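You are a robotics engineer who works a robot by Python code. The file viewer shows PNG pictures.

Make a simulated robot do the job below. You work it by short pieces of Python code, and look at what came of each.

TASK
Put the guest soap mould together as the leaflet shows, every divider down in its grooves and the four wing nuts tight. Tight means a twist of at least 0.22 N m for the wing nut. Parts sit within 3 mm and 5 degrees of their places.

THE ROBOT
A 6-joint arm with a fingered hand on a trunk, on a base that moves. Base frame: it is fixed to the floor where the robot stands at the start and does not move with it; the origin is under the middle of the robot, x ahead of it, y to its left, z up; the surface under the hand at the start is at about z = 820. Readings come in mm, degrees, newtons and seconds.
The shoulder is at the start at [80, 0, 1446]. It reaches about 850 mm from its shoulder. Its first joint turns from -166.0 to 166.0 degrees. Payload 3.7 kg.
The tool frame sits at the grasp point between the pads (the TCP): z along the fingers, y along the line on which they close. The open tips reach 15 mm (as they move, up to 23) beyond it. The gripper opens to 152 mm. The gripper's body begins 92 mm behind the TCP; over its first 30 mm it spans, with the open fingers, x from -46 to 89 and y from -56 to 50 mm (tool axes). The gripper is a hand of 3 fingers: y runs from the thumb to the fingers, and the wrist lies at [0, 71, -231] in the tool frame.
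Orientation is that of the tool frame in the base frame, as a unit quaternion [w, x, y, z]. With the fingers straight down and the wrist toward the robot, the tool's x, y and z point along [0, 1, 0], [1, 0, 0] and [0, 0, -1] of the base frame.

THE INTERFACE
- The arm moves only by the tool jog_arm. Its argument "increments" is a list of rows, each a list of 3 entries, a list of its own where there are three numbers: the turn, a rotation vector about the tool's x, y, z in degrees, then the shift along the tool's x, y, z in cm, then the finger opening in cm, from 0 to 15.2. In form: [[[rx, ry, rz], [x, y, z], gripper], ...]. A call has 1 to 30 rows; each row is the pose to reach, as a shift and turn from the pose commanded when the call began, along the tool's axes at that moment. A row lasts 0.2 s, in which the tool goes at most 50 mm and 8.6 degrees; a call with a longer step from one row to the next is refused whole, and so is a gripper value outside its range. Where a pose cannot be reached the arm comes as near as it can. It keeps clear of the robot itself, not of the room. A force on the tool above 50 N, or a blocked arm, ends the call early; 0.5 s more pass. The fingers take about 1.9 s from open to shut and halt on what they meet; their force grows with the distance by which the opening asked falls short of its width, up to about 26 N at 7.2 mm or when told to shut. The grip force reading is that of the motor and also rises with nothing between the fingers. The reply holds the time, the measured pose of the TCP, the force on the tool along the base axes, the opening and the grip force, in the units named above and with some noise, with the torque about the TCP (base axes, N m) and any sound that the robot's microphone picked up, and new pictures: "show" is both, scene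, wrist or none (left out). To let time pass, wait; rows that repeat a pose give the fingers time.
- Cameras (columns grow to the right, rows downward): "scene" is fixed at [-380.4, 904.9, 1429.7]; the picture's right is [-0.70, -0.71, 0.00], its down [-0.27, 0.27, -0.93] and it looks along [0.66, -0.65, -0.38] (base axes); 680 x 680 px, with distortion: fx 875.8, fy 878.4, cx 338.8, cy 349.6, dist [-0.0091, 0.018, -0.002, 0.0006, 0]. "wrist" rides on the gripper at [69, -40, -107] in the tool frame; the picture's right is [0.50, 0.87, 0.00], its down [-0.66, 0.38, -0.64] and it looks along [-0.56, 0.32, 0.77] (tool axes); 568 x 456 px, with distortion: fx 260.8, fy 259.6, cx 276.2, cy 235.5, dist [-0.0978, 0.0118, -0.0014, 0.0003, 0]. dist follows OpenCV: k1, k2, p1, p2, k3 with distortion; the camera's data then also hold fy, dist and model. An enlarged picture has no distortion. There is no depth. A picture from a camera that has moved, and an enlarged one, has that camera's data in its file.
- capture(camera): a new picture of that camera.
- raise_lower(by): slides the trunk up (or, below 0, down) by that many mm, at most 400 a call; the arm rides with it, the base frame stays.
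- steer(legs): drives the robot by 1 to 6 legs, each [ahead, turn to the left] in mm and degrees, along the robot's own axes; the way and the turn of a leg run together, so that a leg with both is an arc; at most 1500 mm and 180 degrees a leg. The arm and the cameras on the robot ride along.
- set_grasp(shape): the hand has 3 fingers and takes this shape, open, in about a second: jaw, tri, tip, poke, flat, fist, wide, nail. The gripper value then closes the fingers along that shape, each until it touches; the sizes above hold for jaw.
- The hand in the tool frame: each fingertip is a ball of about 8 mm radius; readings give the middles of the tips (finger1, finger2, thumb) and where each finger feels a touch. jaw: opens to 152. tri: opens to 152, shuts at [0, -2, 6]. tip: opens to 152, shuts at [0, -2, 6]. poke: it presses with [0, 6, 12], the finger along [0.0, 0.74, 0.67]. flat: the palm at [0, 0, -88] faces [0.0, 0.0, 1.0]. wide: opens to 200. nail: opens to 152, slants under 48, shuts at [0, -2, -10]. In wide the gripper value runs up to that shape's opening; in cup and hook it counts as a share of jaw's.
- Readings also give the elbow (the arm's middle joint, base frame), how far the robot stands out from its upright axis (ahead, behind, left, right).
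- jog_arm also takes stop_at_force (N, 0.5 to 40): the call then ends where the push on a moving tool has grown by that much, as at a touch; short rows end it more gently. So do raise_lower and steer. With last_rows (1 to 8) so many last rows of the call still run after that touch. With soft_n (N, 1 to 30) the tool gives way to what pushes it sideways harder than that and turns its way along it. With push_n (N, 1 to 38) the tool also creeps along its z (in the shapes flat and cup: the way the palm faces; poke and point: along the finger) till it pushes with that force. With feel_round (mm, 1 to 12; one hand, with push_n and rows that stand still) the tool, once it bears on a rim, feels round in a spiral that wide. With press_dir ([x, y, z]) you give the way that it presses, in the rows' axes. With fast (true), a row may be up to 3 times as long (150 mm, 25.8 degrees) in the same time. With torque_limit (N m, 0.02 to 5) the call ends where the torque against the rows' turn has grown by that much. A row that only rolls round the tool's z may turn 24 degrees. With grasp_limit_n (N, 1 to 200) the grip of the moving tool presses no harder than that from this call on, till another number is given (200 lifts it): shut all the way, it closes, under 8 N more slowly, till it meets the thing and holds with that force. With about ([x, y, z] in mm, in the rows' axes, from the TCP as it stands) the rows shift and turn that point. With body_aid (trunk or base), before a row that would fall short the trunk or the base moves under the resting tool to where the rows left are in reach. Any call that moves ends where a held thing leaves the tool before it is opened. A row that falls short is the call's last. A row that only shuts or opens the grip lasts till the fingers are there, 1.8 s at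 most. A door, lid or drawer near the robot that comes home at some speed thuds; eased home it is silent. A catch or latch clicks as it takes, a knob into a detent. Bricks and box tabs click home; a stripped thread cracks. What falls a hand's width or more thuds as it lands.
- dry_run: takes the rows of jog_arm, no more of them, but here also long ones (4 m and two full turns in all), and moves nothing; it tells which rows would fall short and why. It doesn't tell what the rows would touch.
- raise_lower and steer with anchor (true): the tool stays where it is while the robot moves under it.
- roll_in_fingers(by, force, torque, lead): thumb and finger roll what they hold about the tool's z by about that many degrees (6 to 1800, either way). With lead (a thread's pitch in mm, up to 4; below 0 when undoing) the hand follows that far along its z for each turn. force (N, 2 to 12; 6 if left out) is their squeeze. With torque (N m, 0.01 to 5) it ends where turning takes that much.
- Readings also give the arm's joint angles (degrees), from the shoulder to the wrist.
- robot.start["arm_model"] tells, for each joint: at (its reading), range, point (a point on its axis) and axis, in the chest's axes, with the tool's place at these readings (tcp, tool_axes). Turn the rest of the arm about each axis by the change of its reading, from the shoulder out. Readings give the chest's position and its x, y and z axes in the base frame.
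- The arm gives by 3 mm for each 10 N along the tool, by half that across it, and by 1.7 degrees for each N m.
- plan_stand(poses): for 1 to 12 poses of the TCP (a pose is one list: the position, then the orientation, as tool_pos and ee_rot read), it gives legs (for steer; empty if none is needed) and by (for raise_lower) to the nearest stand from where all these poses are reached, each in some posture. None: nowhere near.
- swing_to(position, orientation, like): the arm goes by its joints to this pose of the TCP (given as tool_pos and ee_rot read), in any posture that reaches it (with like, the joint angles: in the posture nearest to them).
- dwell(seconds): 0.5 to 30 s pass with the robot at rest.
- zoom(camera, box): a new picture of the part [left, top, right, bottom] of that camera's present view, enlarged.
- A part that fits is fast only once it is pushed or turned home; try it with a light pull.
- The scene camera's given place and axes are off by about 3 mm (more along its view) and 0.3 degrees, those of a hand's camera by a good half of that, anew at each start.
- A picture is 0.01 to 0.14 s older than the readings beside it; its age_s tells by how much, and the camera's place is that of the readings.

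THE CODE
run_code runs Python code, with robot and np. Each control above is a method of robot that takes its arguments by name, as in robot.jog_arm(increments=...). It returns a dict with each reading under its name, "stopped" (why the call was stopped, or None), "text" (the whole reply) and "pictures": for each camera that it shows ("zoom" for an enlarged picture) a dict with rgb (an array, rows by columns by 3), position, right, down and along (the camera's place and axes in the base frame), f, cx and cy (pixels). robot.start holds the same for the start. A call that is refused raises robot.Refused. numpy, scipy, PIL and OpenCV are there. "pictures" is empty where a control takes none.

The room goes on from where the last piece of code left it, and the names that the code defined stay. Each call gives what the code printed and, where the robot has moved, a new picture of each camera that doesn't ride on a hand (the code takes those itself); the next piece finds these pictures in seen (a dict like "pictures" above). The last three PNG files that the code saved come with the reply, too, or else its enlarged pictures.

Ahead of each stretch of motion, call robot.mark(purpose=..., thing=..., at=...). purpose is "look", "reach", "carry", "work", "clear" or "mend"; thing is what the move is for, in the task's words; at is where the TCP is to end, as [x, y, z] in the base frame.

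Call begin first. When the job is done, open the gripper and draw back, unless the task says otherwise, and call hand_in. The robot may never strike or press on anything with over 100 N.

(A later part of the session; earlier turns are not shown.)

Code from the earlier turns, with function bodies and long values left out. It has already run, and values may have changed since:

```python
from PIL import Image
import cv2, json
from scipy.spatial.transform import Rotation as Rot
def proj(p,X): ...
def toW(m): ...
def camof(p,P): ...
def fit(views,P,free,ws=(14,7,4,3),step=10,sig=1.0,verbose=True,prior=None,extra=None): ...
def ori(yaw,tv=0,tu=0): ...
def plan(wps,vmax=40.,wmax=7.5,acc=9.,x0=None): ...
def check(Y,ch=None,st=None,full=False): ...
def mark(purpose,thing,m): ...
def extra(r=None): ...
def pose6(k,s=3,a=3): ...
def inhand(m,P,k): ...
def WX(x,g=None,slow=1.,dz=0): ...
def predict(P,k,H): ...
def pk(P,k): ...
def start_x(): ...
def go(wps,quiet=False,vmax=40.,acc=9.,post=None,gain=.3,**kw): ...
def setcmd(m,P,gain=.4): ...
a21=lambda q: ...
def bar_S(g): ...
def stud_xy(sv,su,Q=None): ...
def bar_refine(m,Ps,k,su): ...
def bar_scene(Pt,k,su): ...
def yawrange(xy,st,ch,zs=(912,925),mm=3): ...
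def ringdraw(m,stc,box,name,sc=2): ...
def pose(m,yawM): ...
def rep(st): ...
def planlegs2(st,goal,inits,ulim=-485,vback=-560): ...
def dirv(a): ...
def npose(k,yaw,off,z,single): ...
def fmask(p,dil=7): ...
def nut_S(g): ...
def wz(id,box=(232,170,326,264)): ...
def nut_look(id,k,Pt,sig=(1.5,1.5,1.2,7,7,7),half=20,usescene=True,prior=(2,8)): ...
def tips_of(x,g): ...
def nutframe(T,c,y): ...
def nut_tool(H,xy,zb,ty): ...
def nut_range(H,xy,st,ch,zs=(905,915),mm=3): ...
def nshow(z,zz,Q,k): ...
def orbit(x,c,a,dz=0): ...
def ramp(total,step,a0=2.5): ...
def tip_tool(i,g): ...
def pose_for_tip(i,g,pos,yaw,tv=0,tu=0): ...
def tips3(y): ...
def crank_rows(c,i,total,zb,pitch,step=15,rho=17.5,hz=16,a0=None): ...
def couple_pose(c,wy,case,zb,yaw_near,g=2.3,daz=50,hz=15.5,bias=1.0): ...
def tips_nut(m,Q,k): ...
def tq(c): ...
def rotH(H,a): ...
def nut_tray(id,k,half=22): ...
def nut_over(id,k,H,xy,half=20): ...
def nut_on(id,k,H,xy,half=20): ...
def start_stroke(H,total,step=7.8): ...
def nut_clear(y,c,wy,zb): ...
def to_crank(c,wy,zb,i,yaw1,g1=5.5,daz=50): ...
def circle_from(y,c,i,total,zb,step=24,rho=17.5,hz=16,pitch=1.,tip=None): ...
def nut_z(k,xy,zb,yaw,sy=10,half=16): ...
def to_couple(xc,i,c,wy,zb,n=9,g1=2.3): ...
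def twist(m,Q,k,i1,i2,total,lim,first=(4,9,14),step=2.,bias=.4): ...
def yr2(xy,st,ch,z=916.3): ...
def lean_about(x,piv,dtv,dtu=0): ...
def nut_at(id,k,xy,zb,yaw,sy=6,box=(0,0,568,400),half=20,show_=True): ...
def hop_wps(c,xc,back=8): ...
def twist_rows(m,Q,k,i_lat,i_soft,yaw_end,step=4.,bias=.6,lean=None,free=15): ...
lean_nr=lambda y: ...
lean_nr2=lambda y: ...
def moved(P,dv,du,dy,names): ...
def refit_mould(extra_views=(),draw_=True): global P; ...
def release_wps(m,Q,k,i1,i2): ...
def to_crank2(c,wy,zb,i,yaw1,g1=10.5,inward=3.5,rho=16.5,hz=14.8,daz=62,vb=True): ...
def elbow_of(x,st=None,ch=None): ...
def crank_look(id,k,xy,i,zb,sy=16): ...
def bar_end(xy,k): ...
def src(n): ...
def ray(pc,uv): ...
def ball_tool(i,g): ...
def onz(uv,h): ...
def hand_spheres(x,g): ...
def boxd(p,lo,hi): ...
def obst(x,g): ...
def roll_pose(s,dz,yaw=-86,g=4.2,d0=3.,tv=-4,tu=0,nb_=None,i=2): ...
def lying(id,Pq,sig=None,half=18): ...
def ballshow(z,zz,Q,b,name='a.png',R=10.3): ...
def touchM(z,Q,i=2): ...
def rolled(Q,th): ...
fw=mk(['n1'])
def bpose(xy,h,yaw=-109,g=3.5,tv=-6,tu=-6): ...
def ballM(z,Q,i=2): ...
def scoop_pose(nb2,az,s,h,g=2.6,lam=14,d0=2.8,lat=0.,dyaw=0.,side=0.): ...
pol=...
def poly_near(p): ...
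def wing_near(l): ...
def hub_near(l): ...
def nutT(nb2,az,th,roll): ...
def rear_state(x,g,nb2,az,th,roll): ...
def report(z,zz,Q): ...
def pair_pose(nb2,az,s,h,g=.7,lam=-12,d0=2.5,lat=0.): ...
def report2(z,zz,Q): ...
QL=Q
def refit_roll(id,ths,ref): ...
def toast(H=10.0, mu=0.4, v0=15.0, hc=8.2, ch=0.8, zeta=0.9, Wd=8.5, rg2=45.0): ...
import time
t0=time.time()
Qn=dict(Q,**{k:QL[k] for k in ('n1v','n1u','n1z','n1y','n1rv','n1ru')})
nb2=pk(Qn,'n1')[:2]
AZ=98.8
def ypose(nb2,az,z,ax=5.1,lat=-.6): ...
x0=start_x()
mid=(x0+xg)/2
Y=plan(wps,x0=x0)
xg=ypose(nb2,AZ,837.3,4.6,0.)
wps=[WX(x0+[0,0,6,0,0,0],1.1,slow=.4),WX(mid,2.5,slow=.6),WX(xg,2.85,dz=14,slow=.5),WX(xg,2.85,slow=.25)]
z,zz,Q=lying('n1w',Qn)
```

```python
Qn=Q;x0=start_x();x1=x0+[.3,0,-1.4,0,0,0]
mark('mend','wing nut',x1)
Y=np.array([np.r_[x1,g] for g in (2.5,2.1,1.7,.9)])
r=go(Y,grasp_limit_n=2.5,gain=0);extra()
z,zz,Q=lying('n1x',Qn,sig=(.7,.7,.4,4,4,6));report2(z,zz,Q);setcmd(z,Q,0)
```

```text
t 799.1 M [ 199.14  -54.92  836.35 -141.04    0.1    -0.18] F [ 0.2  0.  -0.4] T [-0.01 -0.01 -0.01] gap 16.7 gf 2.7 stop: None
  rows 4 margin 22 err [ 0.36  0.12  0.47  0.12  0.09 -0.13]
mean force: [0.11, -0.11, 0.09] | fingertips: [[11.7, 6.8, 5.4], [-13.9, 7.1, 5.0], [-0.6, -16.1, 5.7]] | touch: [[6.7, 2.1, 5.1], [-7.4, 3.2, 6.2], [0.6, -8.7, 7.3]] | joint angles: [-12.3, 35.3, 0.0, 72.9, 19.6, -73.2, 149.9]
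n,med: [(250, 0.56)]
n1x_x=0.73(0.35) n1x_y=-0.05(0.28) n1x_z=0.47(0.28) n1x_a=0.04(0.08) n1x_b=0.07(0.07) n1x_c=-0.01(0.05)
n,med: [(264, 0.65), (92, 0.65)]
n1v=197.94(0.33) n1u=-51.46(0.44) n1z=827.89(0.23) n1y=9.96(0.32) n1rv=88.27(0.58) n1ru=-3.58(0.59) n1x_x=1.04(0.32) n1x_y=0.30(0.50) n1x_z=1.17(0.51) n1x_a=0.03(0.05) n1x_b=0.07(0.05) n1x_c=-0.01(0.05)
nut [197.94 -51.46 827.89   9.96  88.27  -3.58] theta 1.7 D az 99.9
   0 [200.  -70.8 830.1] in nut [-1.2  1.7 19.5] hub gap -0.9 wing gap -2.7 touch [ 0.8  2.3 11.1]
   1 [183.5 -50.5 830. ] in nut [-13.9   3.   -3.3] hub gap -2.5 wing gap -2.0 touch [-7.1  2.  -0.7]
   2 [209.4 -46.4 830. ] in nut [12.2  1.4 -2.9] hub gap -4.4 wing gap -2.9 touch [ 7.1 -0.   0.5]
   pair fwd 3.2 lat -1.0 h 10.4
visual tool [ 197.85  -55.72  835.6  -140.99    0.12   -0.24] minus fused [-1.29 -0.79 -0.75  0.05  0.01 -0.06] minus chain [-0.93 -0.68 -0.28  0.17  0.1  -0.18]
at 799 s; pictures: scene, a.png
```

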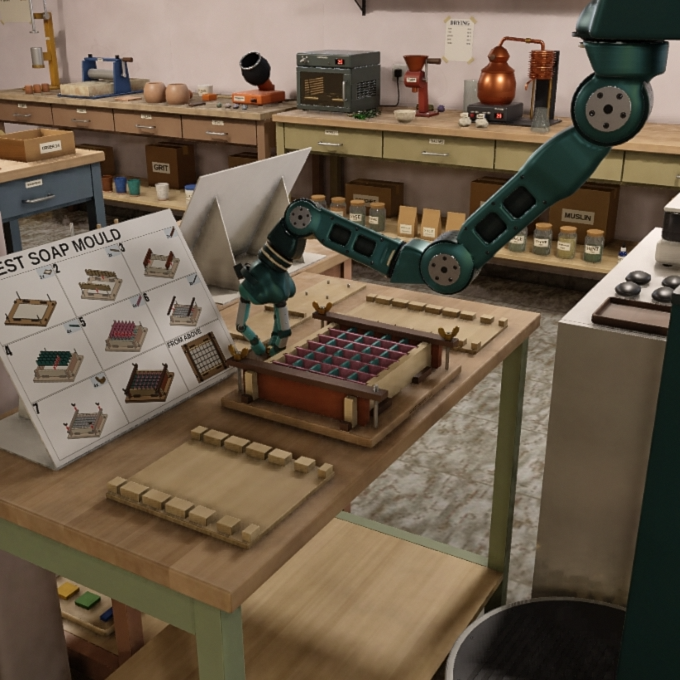

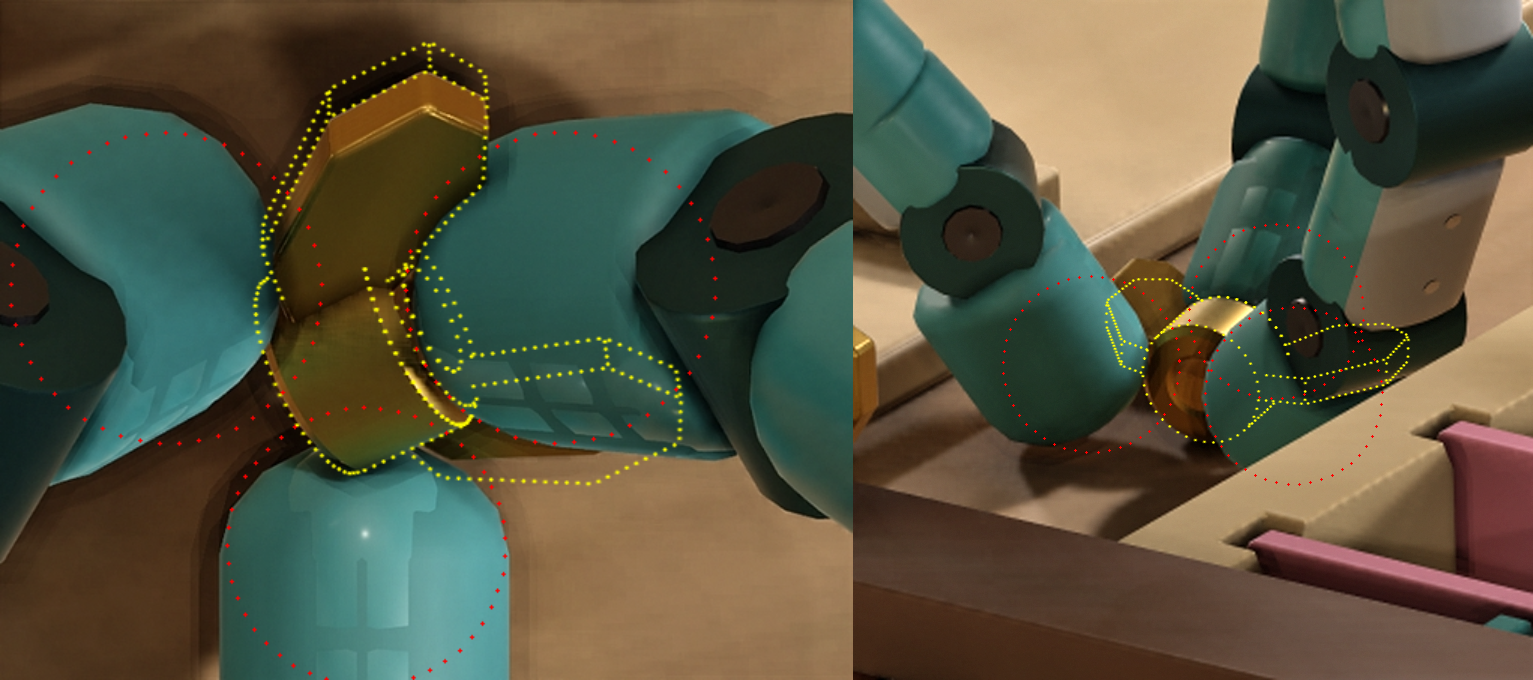

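```python
Pq=dict(Q,**{k:Qn[k] for k in ('n1v','n1u','n1z','n1y','n1rv','n1ru')});Pq.update({k:Qn['n1w_'+k[-1]] for k in Q if k.startswith('n1x_')})
Q=fit([(z,fw),(zz,fw)],Pq,pose6('n1',1,4),ws=(10,6,4,3),step=4,verbose=2);print(pk(Q,'n1'));HY=inhand(z,Q,'n1');print(HY[1]);Qy=Q
report2(z,zz,Q)
zb_=wz('n1x',(225,30,385,158));im=zb_['rgb'].copy();pc_=camof(zb_,Q)
for u in (-71.5,-80):
    for v in np.arange(237.5,300,3):
        q=proj(pc_,toW([v,u,837.4]))[0];cv2.circle(im,(int(q[0]),int(q[1])),1,(255,0,0),-1)
Image.fromarray(im).resize((1136,912),Image.BICUBIC).save('b.png')
```

```text
n,med: [(266, 0.51), (119, 0.88)]
n1v=198.24(0.07) n1u=-51.69(0.05) n1z=827.68(0.07) n1y=10.87(0.24) n1rv=88.52(0.36) n1ru=-13.10(0.23)
[198.24 -51.69 827.68  10.87  88.52 -13.1 ]
[-4.19 -2.09  8.9 ]
nut [198.24 -51.69 827.68  10.87  88.52 -13.1 ] theta 1.4 D az 100.5
   0 [201.4 -71.3 831.1] in nut [ 0.2  2.9 20. ] hub gap -0.4 wing gap -1.5 touch [ 2.3  3.1 11.6]
   1 [184.9 -51.  831. ] in nut [-11.9   6.2  -3. ] hub gap -3.4 wing gap -1.6 touch [-5.4  4.  -0.2]
   2 [210.7 -46.9 831. ] in nut [13.6  0.3 -2.3] hub gap -3.5 wing gap -3.2 touch [ 8.2 -0.3  1.1]
   pair fwd 2.7 lat 0.1 h 11.4
at 799 s; pictures: a.png, b.png
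```

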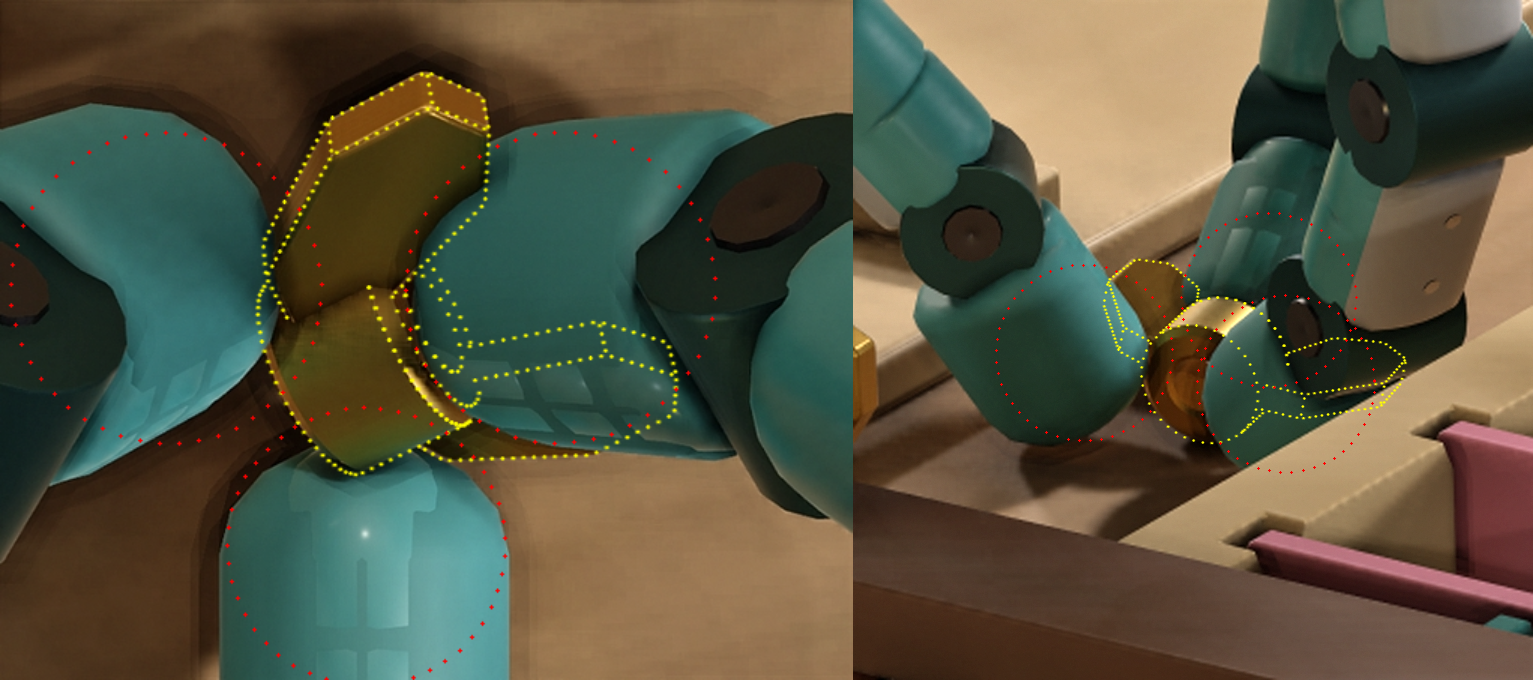

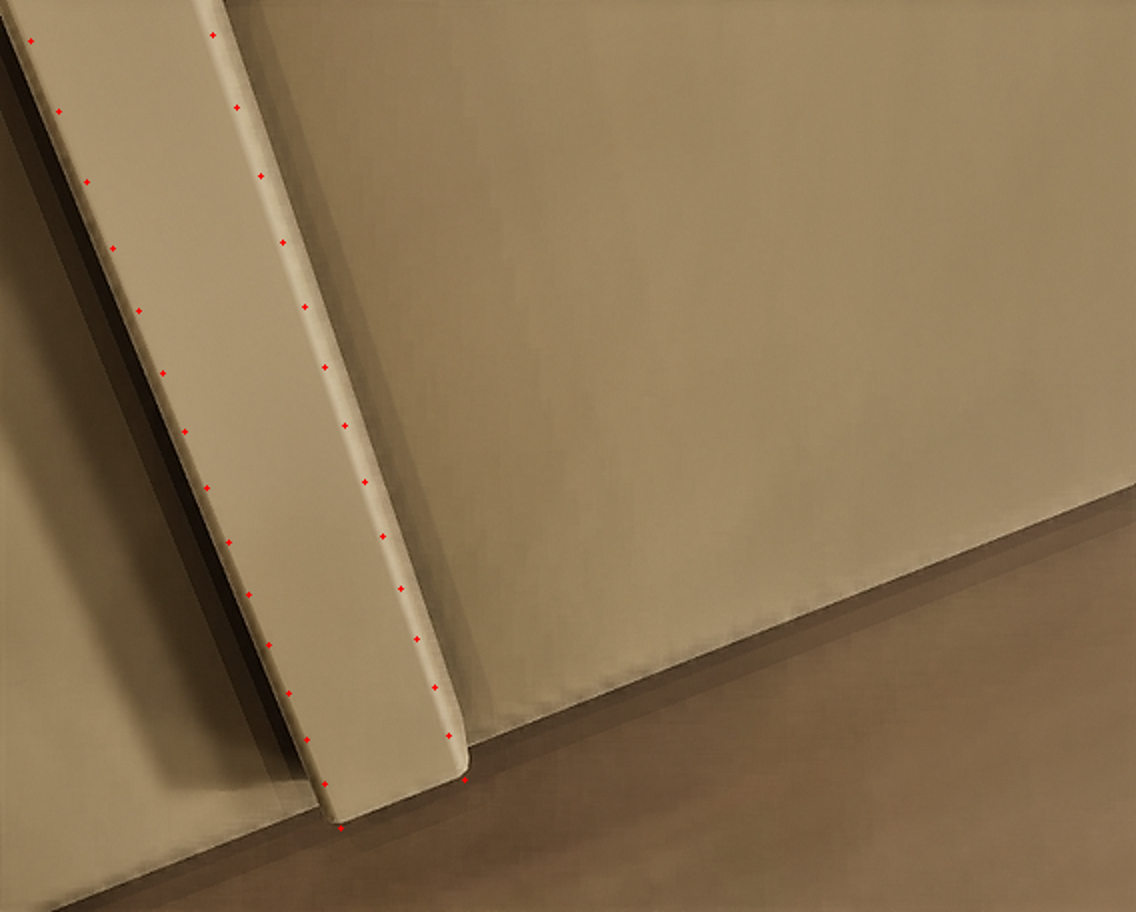

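```python
def ytool(H,xy,zc,az):
    # level hand; nut's underside centre at (xy,zc), facing az
    R0=ori(0);a0=-(R0@H[0])[:,2];yaw=az-np.degrees(np.arctan2(a0[1],a0[0]));yaw=(yaw+270)%360-270;R=ori(yaw)
    return np.r_[np.r_[xy,zc]-R@H[1],yaw,0,0]
setcmd(z,Q,.6);x0=start_x();xh=ytool(HY,(262,-66),837.6+7.5+4,90);print(xh.round(1))
wps=[WX(x0+[1,0,15,0,0,0],slow=.35),WX(np.r_[(x0[:2]*.6+xh[:2]*.4),xh[2]+3,(x0[3]+xh[3])/2,0,0],slow=.6),WX(xh,slow=.5)]
Y=plan(wps,x0=x0,acc=6);check(Y)
for y in Y: o=obst(y[:6],1.6);k=min(o,key=o.get);print(y.round(1),k,round(o[k]))
mark('mend','wing nut',xh)
r=go(wps,acc=6);extra()
z,zz,Q=lying('n1y',predict(Qy,'n1',HY));report2(z,zz,Q)
```

```text
visual tool [ 199.23  -56.22  836.6  -140.97    0.11   -0.22] minus fused [ 0.09 -1.3   0.25  0.07  0.   -0.04] minus chain [ 0.45 -1.18  0.72  0.19  0.09 -0.17]
[ 262.2  -70.7  858.  -151.5    0.     0. ]
8 rows; min margin 15.5 at row 7; max joint step 6
[ 199.1  -55.8  839.9 -141.1    0.    -0.1    0.9] table 4
[ 199.6  -55.8  848.2 -141.1    0.    -0.1    0.9] table 12
[ 206.9  -57.3  857.2 -142.6    0.    -0.1    0.9] tray 17
[ 221.8  -61.1  860.9 -145.8    0.    -0.     0.9] batten 13
[ 238.3  -65.1  860.8 -148.5    0.     0.     0.9] batten 8
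[ 250.8  -68.   859.9 -150.2    0.     0.     0.9] batten 8
[ 258.7  -69.9  858.7 -151.1    0.     0.     0.9] batten 8
[ 262.2  -70.7  858.  -151.5    0.     0.     0.9] batten 7
t 801.3 M [ 261.62  -69.92  856.05 -151.86   -0.12    0.21] F [-0.8 -0.1  1. ] T [ 0.05 -0.04 -0.01] gap 12.4 gf 2.2 stop: None
  rows 8 margin 16 err [-0.54  0.76 -1.95 -0.35 -0.12  0.21]
fingertips: [[10.7, 6.8, 6.3], [-11.8, 6.8, 6.8], [0.4, -15.3, 6.3]] | touch: [[6.2, 3.4, 5.9], [-6.0, 4.0, 6.9], [1.0, -7.7, 8.2]] | joint angles: [-10.8, 47.8, 0.0, 52.6, 15.2, -63.2, 156.8]
n,med: [(309, 0.39)]
n1y_x=0.42(0.42) n1y_y=-0.20(0.31) n1y_z=-0.50(0.30) n1y_a=0.02(0.06) n1y_b=0.04(0.07) n1y_c=0.01(0.05)
n,med: [(235, 0.28), (113, 0.49)]
n1v=261.89(0.33) n1u=-66.16(0.44) n1z=847.59(0.23) n1y=0.43(0.27) n1rv=88.84(0.41) n1ru=-12.15(0.23) n1y_x=0.07(0.24) n1y_y=0.27(0.53) n1y_z=-1.07(0.46) n1y_a=0.01(0.05) n1y_b=0.04(0.05) n1y_c=0.01(0.05)
nut [261.89 -66.16 847.59   0.43  88.84 -12.15] theta 1.1 D az 90.2
   0 [261.2 -85.5 851.4] in nut [-0.   3.5 19.5] hub gap -0.9 wing gap -1.4 touch [ 0.7  3.2 11.3]
   1 [248.9 -62.5 851.5] in nut [-11.9   6.6  -3.6] hub gap -2.9 wing gap -0.8 touch [-5.6  3.8  0.8]
   2 [275.  -63.3 851.4] in nut [13.6  1.  -2.7] hub gap -3.2 wing gap -2.8 touch [ 7.4 -0.4  1.4]
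   pair fwd 3.3 lat 0.1 h 31.9
at 801 s; pictures: scene, a.png
```

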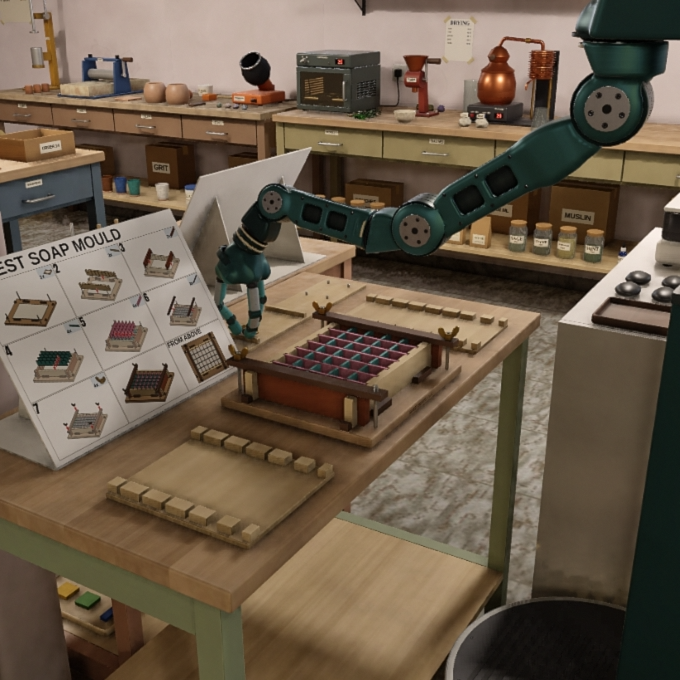

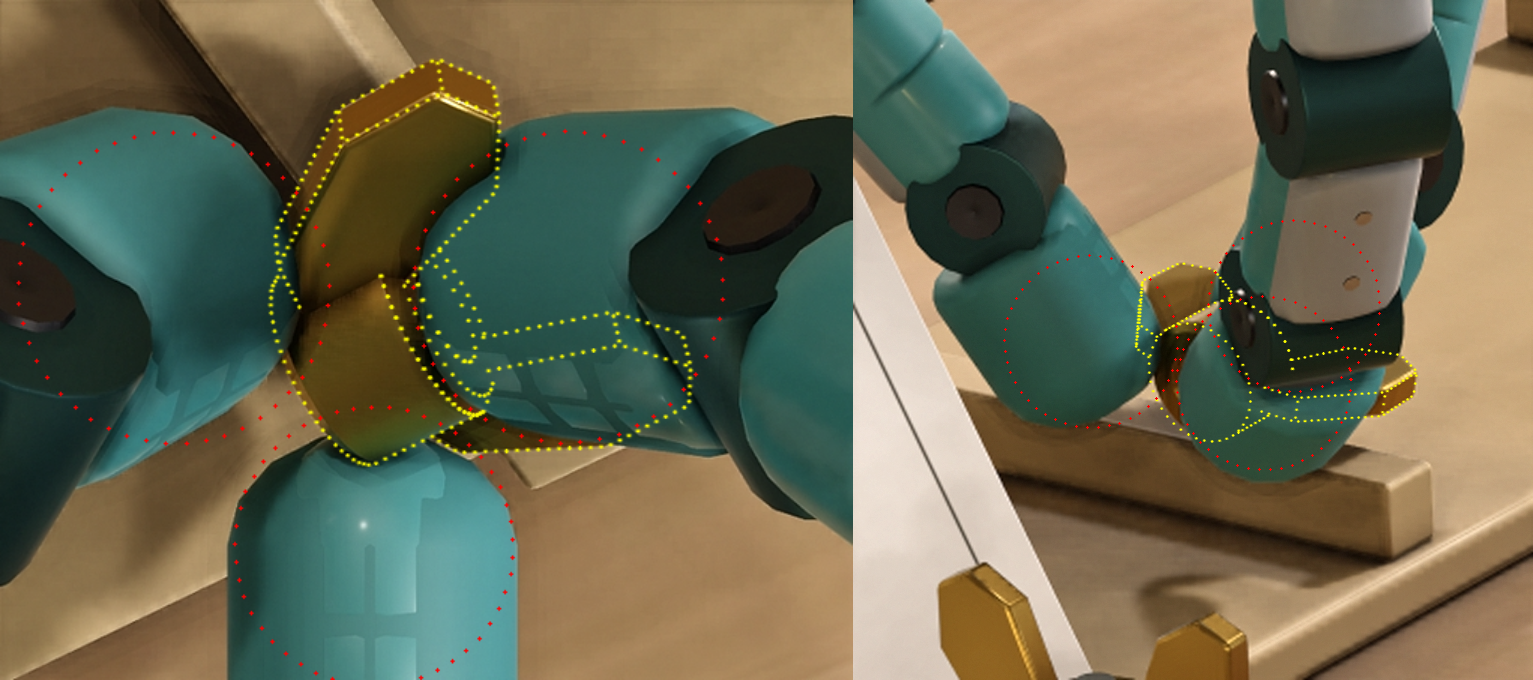

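```python
Qy=Q;x0=start_x()
Y=np.array([np.r_[x0+[0,0,dz,0,0,0],.9] for dz in (-1,-1.8,-2.4,-2.9)])
mark('mend','wing nut',Y[-1])
r=go(Y,gain=0);extra()
z,zz,Q=lying('n1z',dict(Qy,n1z=845.2));report2(z,zz,Q)
```

```text
t 802.1 M [ 262.59  -68.79  855.15 -151.86    0.02    0.25] F [ 0.9  0.2 -0.1] T [-0.01  0.04  0.03] gap 12.3 gf 2.7 stop: None
  rows 4 margin 16 err [ 0.59  1.66  0.63 -0.25  0.06  0.19]
fingertips: [[10.7, 6.8, 6.3], [-11.8, 6.8, 6.8], [0.4, -15.3, 6.3]] | touch: [[7.6, 2.4, 5.9], [-6.3, 3.9, 7.1], [-0.3, -8.7, 8.6]] | joint angles: [-10.9, 47.9, 0.0, 52.2, 15.2, -62.7, 156.8]
n,med: [(288, 0.56)]
n1z_x=0.80(0.43) n1z_y=-0.70(0.35) n1z_z=-0.49(0.32) n1z_a=0.01(0.07) n1z_b=0.06(0.07) n1z_c=-0.04(0.05)
n,med: [(229, 0.38), (117, 0.45)]
n1v=262.58(0.33) n1u=-65.80(0.44) n1z=845.60(0.23) n1y=0.48(0.27) n1rv=89.11(0.38) n1ru=-12.71(0.24) n1z_x=0.93(0.24) n1z_y=-0.57(0.53) n1z_z=-0.86(0.46) n1z_a=0.01(0.05) n1z_b=0.06(0.05) n1z_c=-0.04(0.05)
nut [262.58 -65.8  845.6    0.48  89.11 -12.71] theta 0.9 D az 90.3
   0 [262.1 -85.4 849.8] in nut [ 0.3  3.9 19.7] hub gap -0.7 wing gap -1.5 touch [ 2.5  3.2 12.3]
   1 [249.8 -62.4 849.8] in nut [-11.5   7.   -3.4] hub gap -3.1 wing gap -0.9 touch [-5.4  4.   0.7]
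   2 [275.9 -63.2 849.8] in nut [14.   1.2 -2.5] hub gap -3.0 wing gap -2.9 touch [ 7.9 -0.5  0.1]
   pair fwd 3.0 lat 0.3 h 30.2
at 802 s; pictures: scene, a.png
```

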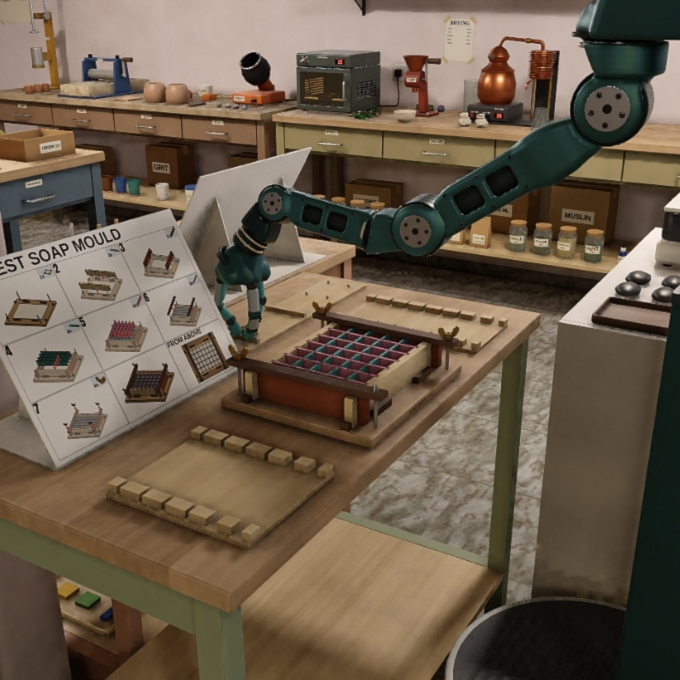

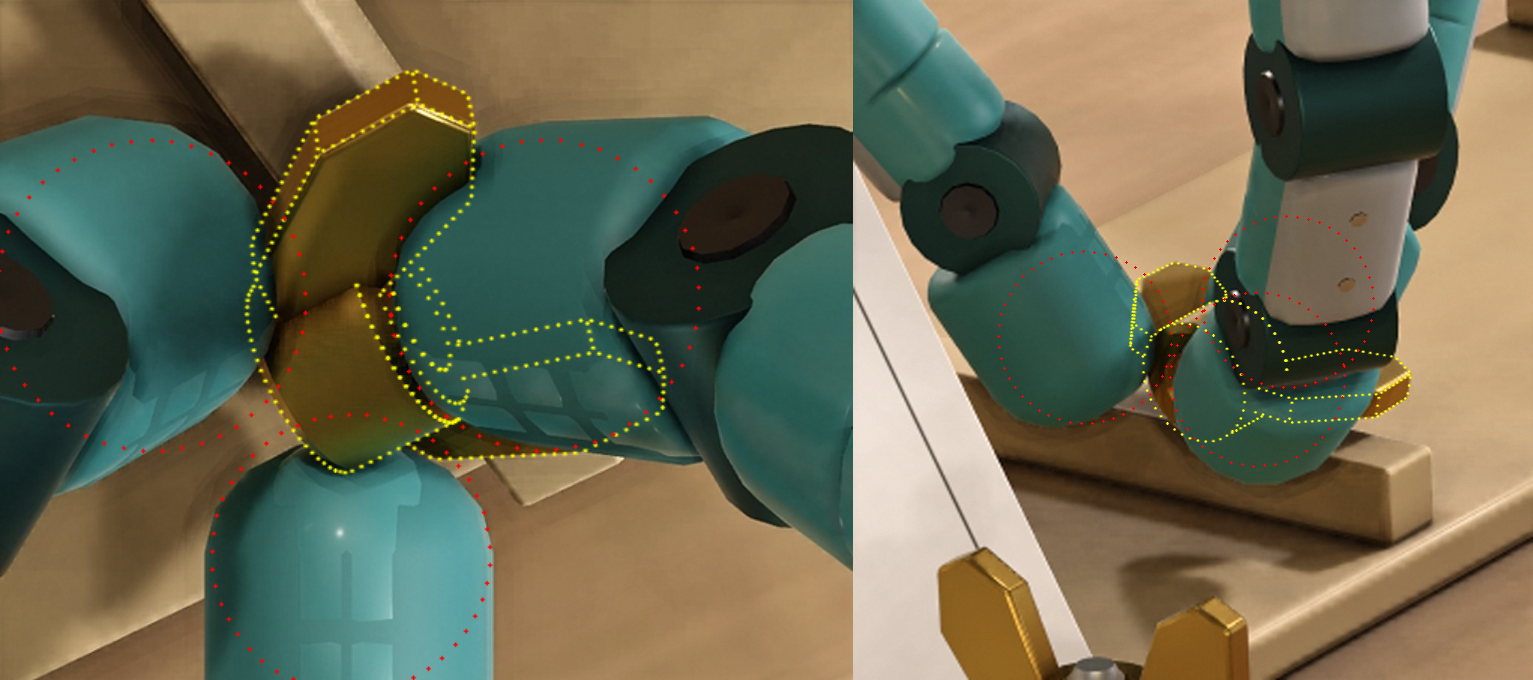

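```python
Qy=Q;x0=start_x()
Y=np.array([np.r_[x0+[0,0,dz,0,0,0],g] for dz,g in ((-.7,.9),(-1.1,.9),(-1.1,2.2),(-1.1,5.6))])
mark('mend','wing nut',Y[-1])
r=go(Y,gain=0);extra()
z,zz,Q=lying('n2A',dict(Qy,n1z=844.9,n1ru=-16.),sig=(.7,.7,.4,3,5,4));report2(z,zz,Q);setcmd(z,Q,0)
```

```text
t 804.4 M [ 262.64  -69.08  852.77 -151.89   -0.04    0.23] F [ 0.4  0.4 -0.5] T [ 0.01 -0.04  0.  ] gap 54.9 gf 0.0 stop: None
  rows 4 margin 16 err [ 0.64  1.37 -0.65 -0.27 -0.    0.16]
mean force: [0.26, 0.07, 0.15] | fingertips: [[30.7, 18.1, 5.6], [-31.2, 17.5, 6.0], [0.8, -36.4, 5.8]] | joint angles: [-10.9, 47.9, 0.0, 51.7, 15.2, -62.3, 156.7]
n,med: [(283, 0.51)]
n2A_x=0.55(0.44) n2A_y=-0.15(0.35) n2A_z=-0.09(0.37) n2A_a=-0.02(0.07) n2A_b=0.03(0.07) n2A_c=-0.03(0.06)
n,med: [(544, 0.4), (253, 0.57)]
n1v=261.93(0.33) n1u=-65.80(0.43) n1z=845.13(0.21) n1y=0.81(0.16) n1rv=90.09(0.27) n1ru=-16.79(0.20) n2A_x=0.59(0.22) n2A_y=0.02(0.52) n2A_z=-0.74(0.36) n2A_a=-0.03(0.05) n2A_b=0.03(0.05) n2A_c=-0.03(0.05)
nut [261.93 -65.8  845.13   0.81  90.09 -16.79] theta -0.1 D az 90.8
   0 [ 261.1 -108.6  847.6] in nut [-0.6  2.9 42.7] hub gap 22.3 wing gap 14.4 touch None
   1 [229.6 -49.6 847.9] in nut [-29.9  11.9 -16.7] hub gap 19.8 wing gap 19.5 touch None
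   2 [296.4 -51.8 847.8] in nut [ 34.   -7.5 -13.5] hub gap 20.5 wing gap 19.0 touch None
   pair fwd 15.1 lat 1.3 h 28.3
visual tool [ 262.64  -69.86  853.39 -151.84   -0.06    0.24] minus fused [ 0.   -0.78  0.62  0.05 -0.03  0.01] minus chain [ 0.65  0.59 -0.03 -0.23 -0.03  0.18]
at 804 s; pictures: scene, a.png
```

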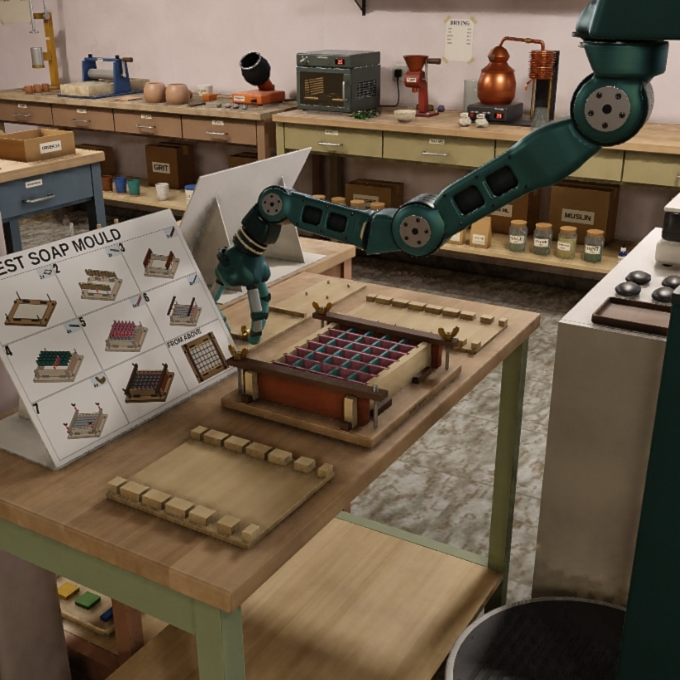

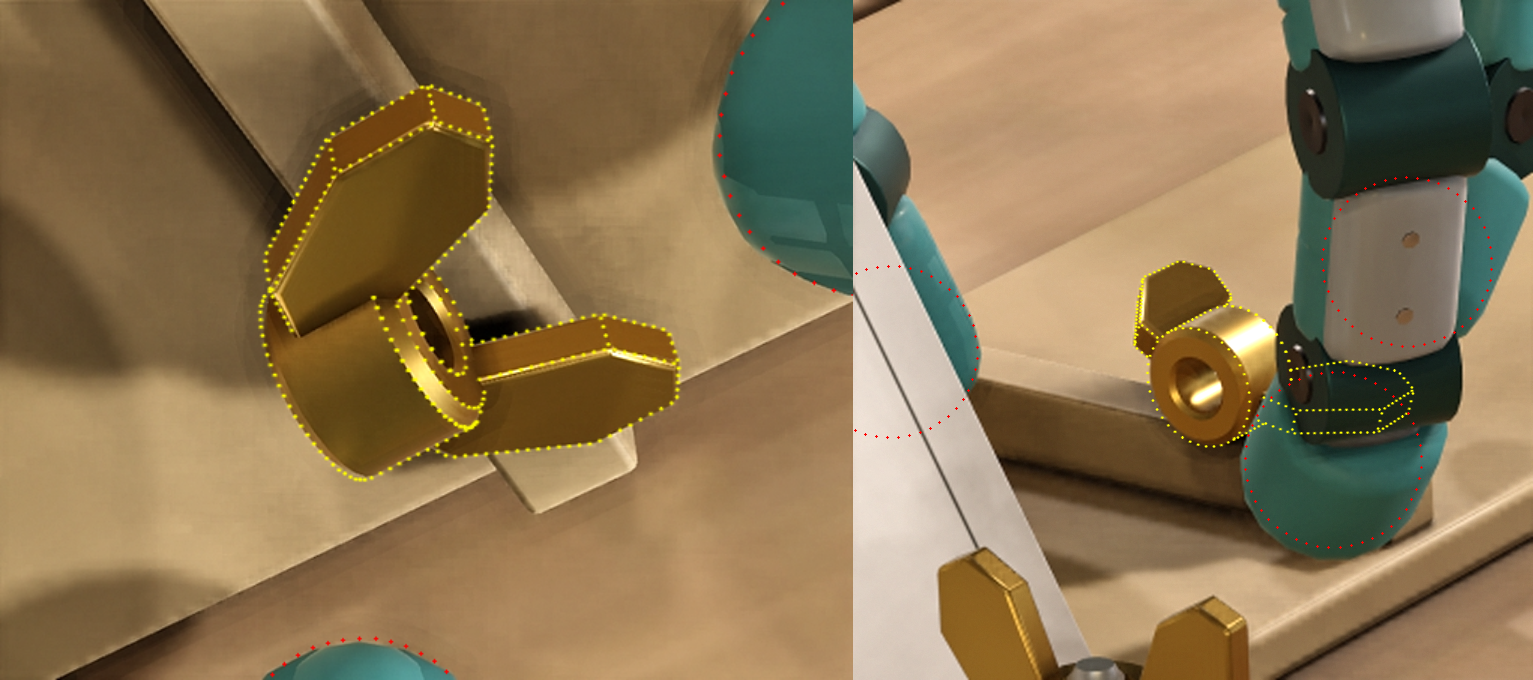

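```python
def toast3(mu=.4,muf=.9,vp=60.,slope=.3,travel=7.,hb=2.9,zeta=1.3,H=10.,R=10.,hc=8.2,roll=16.7,T=.5):
    # x forward, y left, z up; batten spans x -10..0, top at H; body axes: a = nut x, b = nut y, c = nut z
    an=np.arange(16)*np.pi/8;rim=np.vstack([np.c_[7.5*np.cos(an),7.5*np.sin(an),np.full(16,h)] for h in (.4,10.)])
    wp=np.array([[s*a,t,h] for s in (1,-1) for t in (1.9,-1.9) for a,h in pol[1:6]]);we=np.array([[s*(pol[i][0]*(1-k)+pol[i+1][0]*k),t,pol[i][1]*(1-k)+pol[i+1][1]*k] for s in (1,-1) for t in (1.9,-1.9) for i in (0,1,2) for k in (.25,.5,.75)])
    pts=np.vstack([rim,wp,we])-[0,0,hc];I=np.array([46.,112.,74.])
    Rm=Rot.from_euler('ZYX',[-90,-roll,90],degrees=True).as_matrix();p=np.array([-3.3,0,H+7.5]);v=np.zeros(3);w=np.zeros(3);dt=4e-5;k=1e5;c=zeta*np.sqrt(k)*.8
    b0=np.array([4.9-24.5,0,H+7.5+hb]);dirn=np.array([1,0,slope])
    for it in range(int(T/dt)):
        t=it*dt;s=travel*(1-np.exp(-t*vp/travel)) ;vb=dirn*vp*np.exp(-t*vp/travel);b=b0+dirn*s
        X=p+pts@Rm.T;C=[]
        for q in X[X[:,2]<0]: C.append((q,np.array([0,0,1.]),-q[2],mu,0))
        for q in X[(X[:,0]<0)&(X[:,0]>-10)&(X[:,2]<H)&(X[:,2]>0)]: C.append((q,np.array([0,0,1.]),H-q[2],mu,0) if H-q[2]<-q[0] else (q,np.array([1.,0,0]),-q[0],mu,0))
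        ax=Rm[:,2];e0=np.array([0,0,H])-p;ey=np.array([0,1.,0]);cy=ax[1];ty=-(e0[1]-(e0@ax)*cy)/(1-cy*cy+1e-9);e=e0+ty*ey;h=e@ax;rad=e-h*ax;rr_=np.linalg.norm(rad)
        if rr_<7.5 and .4-hc<h<10-hc: C.append((p+e,-rad/rr_,7.5-rr_,mu,0))
        l=Rm.T@(b-p)+[0,0,hc]
        if np.linalg.norm(b-p)<32:
            for q in (hub_near(l),wing_near(np.array([abs(l[0])+1e-6,l[1],l[2]])) if l[0]>=0 else np.array([8.9,np.clip(l[1],-1.65,1.65),19.2]),wing_near(np.array([-abs(l[0])-1e-6,l[1],l[2]])) if l[0]<0 else np.array([-8.9,np.clip(l[1],-1.65,1.65),19.2])):
                d=np.linalg.norm(q-l)
                if d<R: C.append((p+Rm@(q-[0,0,hc]),Rm@(q-l)/d,R-d,muf,1))
        F=np.array([0,0,-9810.]);Tq=np.zeros(3)
        for q,n,dp,m_,isb in C:
            r=q-p;vc=v+np.array([w[1]*r[2]-w[2]*r[1],w[2]*r[0]-w[0]*r[2],w[0]*r[1]-w[1]*r[0]])-(vb if isb else 0);vn=vc@n;fn=max(0,k*dp-c*vn);vt=vc-vn*n;nt=np.sqrt(vt@vt)+1e-9;f=fn*n-vt/nt*min(nt*1200,m_*fn);F=F+f;Tq=Tq+np.array([r[1]*f[2]-r[2]*f[1],r[2]*f[0]-r[0]*f[2],r[0]*f[1]-r[1]*f[0]])
        wb=Rm.T@w;wb=wb+(Rm.T@Tq-np.array([(I[2]-I[1])*wb[1]*wb[2],(I[0]-I[2])*wb[0]*wb[2],(I[1]-I[0])*wb[0]*wb[1]]))/I*dt;w=Rm@wb;v=v+F*dt;p=p+v*dt
        a=w*dt;K=np.array([[0,-a[2],a[1]],[a[2],0,-a[0]],[-a[1],a[0],0]]);Rm=(np.eye(3)+K+K@K/2)@Rm
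    return round(np.degrees(np.arccos(np.clip(Rm[2,2],-1,1)))),p.round(0).tolist(),round(np.degrees(np.arctan2(Rm[1,0],Rm[0,0]))+90)
t0=time.time()
for vp,slope,travel in ((40,0,9),(40,.35,10),(100,0,10),(100,.35,11)):
    print(vp,slope,travel,[toast3(mu=mu,vp=vp,slope=slope,travel=travel,T=.65 if vp<50 else .45) for mu in (.35,.5)],round(time.time()-t0))
```

```text
40 0 9 [(0, [19.0, -5.0, 8.0], -35), (70, [4.0, -1.0, 10.0], 4)] 8
40 0.35 10 [(67, [24.0, -7.0, 10.0], -10), (72, [23.0, -6.0, 9.0], -13)] 17
100 0 10 [(59, [6.0, -1.0, 10.0], -6), (70, [5.0, -1.0, 10.0], 3)] 25
100 0.35 11 [(107, [33.0, -4.0, 8.0], -28), (59, [21.0, -6.0, 10.0], -11)] 30
at 804 s; pictures: none, as the robot has not moved
```

```python
def cr(a,b): return np.array([a[1]*b[2]-a[2]*b[1],a[2]*b[0]-a[0]*b[2],a[0]*b[1]-a[1]*b[0]])
an=np.arange(12)*np.pi/6;RIM=np.vstack([np.c_[7.5*np.cos(an),7.5*np.sin(an),np.full(12,h)] for h in (0,10.4)])
WP=np.array([[s*a,t,h] for s in (1,-1) for t in (1.9,-1.9) for a,h in pol[1:6]]+[[s*(pol[i][0]*(1-k)+pol[i+1][0]*k),t,pol[i][1]*(1-k)+pol[i+1][1]*k] for s in (1,-1) for t in (1.9,-1.9) for i in (1,2) for k in (.33,.66)])
def wnear(l,s):
    q=poly_near(np.array([s*l[0],l[2]]));return np.array([s*q[0],np.clip(l[1],-1.65,1.65),q[1]])
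def sim(balls,mu=.4,muf=.9,zeta=1.,H=10.,R=10.,hc=8.2,roll=16.7,T=.8,over=4.9,v0=0,th0=0,z0=0,log=False,Wd=10.):
    pts=np.vstack([RIM,WP])-[0,0,hc];I=np.array([46.,112.,74.]);dt=1e-4;k=2.5e4;c=2*zeta*np.sqrt(k)*.6
    Rm=Rot.from_euler('y',th0,degrees=True).as_matrix()@Rot.from_euler('ZYX',[-90,-roll,90],degrees=True).as_matrix();p=np.array([over-hc,0,H+7.3+z0]);v=np.array([v0,0,0.]);w=np.zeros(3);still=0;L=[]
    for it in range(int(T/dt)):
        t=it*dt;X=p+pts@Rm.T;C=[]
        for q in X[X[:,2]<0]: C.append((q,np.array([0,0,1.]),-q[2],mu,0))
        for q in X[(X[:,0]<0)&(X[:,0]>-Wd)&(X[:,2]<H)&(X[:,2]>0)]: C.append((q,np.array([0,0,1.]),H-q[2],mu,0) if H-q[2]<-q[0] else (q,np.array([1.,0,0]),-q[0],mu,0))
        ax=Rm[:,2];e0=np.array([0,0,H])-p;cy=ax[1];ty=-(e0[1]-(e0@ax)*cy)/(1-cy*cy+1e-9);e=e0+np.array([0,ty,0]);h=e@ax;rad=e-h*ax;r_=np.sqrt(rad@rad)
        if r_<7.5 and -hc<h<10.4-hc: C.append((p+e,-rad/r_,7.5-r_,mu,0))
        if balls:
            if it%20==0: B=balls(t);VB=(balls(t+.002)-B)/.002;tb=t
            for b,vb in zip(B+VB*(t-tb),VB):
                if (b-p)@(b-p)<32**2:
                    l=Rm.T@(b-p)+[0,0,hc];qs=[hub_near(l)]+([wnear(l,1),wnear(l,-1)] if abs(l[1])<R+1.7 else [])
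                    for q in qs:
                        d=np.sqrt((q-l)@(q-l))
                        if d<R: C.append((p+Rm@(q-[0,0,hc]),Rm@(q-l)/d,R-d,muf,vb))
        F=np.array([0,0,-9810.]);Tq=np.zeros(3)
        for q,n,dp,m_,vb in C:
            r=q-p;vc=v+cr(w,r)-vb;vn=vc@n;fn=max(0,k*dp-c*vn);vt=vc-vn*n;nt=np.sqrt(vt@vt)+1e-9;f=fn*n-vt/nt*min(nt*900,m_*fn);F=F+f;Tq=Tq+cr(r,f)
        wb=Rm.T@w;wb=wb+(Rm.T@Tq-cr(wb,I*wb))/I*dt;w=Rm@wb;v=v+F*dt;p=p+v*dt
        a=w*dt;K=np.array([[0,-a[2],a[1]],[a[2],0,-a[0]],[-a[1],a[0],0]]);Rm=(np.eye(3)+K+K@K/2)@Rm
        if log and it%150==0: L.append((round(t,3),round(np.degrees(np.arccos(np.clip(Rm[2,2],-1,1)))),p.round(1).tolist(),w.round(0).tolist(),len(C)))
        still=still+1 if (w@w<.1 and v@v<4 and p[2]<H+3) else 0
        if still>300: break
    if log:
        for l in L: print(l)
    return round(np.degrees(np.arccos(np.clip(Rm[2,2],-1,1)))),round(p[0]),round(p[1]),round(np.degrees(np.arctan2(Rm[1,0],Rm[0,0]))+90)
t0=time.time()
for roll in (0,16.7):
    print('free',roll,[sim(None,mu=mu,roll=roll,over=8.7) for mu in (.3,.4,.5,.7)],round(time.time()-t0))
def pusher(vp,slope,travel,hb=2.9,start=24.5):
    return lambda t:np.array([np.array([4.9-start,0,17.5+hb])+np.array([1,0,slope])*travel*(1-np.exp(-t*vp/travel))])
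for hb,start in ((2.9,24.5),(6.5,22)):
  for vp,slope,travel in ((40,0,8),(100,0,9),(40,.3,9)):
    print(hb,vp,slope,[sim(pusher(vp,slope,travel,hb,start),mu=mu) for mu in (.35,.5)],round(time.time()-t0))
```

```text
free 0 [(0, 17, 0, 0), (0, 11, 0, 0), (0, 11, 0, 0), (0, 11, 0, 0)] 2
free 16.7 [(0, 16, 0, -29), (91, 31, -3, -37), (91, 30, -3, -36), (91, 29, -3, -35)] 5
2.9 40 0 [(71, 4, 0, 3), (77, 3, -1, 2)] 12
2.9 100 0 [(71, 5, -1, 4), (70, 5, -2, 3)] 15
2.9 40 0.3 [(41, 17, -8, 9), (41, 17, -8, 15)] 22
6.5 40 0 [(82, 3, -1, 3), (82, 2, -1, 3)] 28
6.5 100 0 [(71, 5, -2, 4), (71, 5, -2, 6)] 32
6.5 40 0.3 [(0, 14, -1, 46), (13, 11, 0, 26)] 36
at 804 s; pictures: none, as the robot has not moved
```

```python
Qb=Q;x0=start_x();x1=x0+[-.6,-.3,-.2,0,0,0]
mark('mend','wing nut',x1)
Y=np.array([np.r_[x1,g] for g in (2.8,2.1,1.7,.9)])
r=go(Y,grasp_limit_n=2.5,gain=0);extra()
z,zz,Q=lying('n2B',dict(Qb,n1ru=-13.5,n1z=845.4));report2(z,zz,Q)
```

```text
t 807.9 M [ 262.64  -69.08  852.75 -151.89   -0.04    0.23] F [ 0.1  0.3 -0.8] T [-0.02  0.01  0.04] gap 11.9 gf 2.2 stop: None
  rows 4 margin 16 err [ 1.24  1.67 -0.47 -0.27 -0.    0.16]
mean force: [0.08, -0.09, 0.26] | fingertips: [[12.5, 6.3, 6.0], [-12.2, 7.1, 5.7], [-0.6, -14.7, 5.8]] | touch: [[7.5, 4.4, 5.1], [-5.1, 6.0, 6.2], [2.7, -8.0, 6.1]] | joint angles: [-10.9, 47.9, 0.0, 51.7, 15.2, -62.3, 156.7]
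n,med: [(303, 0.61)]
n2B_x=0.70(0.42) n2B_y=-0.56(0.33) n2B_z=-0.67(0.29) n2B_a=-0.02(0.07) n2B_b=0.03(0.07) n2B_c=-0.04(0.05)
n,med: [(186, 1.0), (131, 0.76)]
n1v=261.70(0.34) n1u=-66.33(0.44) n1z=845.24(0.24) n1y=1.00(0.33) n1rv=89.81(0.49) n1ru=-15.56(0.31) n2B_x=1.07(0.25) n2B_y=-0.26(0.53) n2B_z=-0.67(0.51) n2B_a=-0.02(0.05) n2B_b=0.04(0.05) n2B_c=-0.04(0.05)
nut [261.7  -66.33 845.24   1.    89.81 -15.56] theta 0.2 D az 90.9
   0 [261.8 -85.6 847.5] in nut [ 0.3  2.1 19.3] hub gap -1.1 wing gap -2.0 touch [ 1.   2.5 12.7]
   1 [249.4 -62.5 847.6] in nut [-11.1   5.5  -4. ] hub gap -3.7 wing gap -1.2 touch [-6.2  3.5  2.2]
   2 [275.6 -63.4 847.5] in nut [14.  -1.5 -2.7] hub gap -2.8 wing gap -2.7 touch [ 9.3 -0.7  2.8]
   pair fwd 3.4 lat 0.9 h 27.9
at 808 s; pictures: scene, a.png
```

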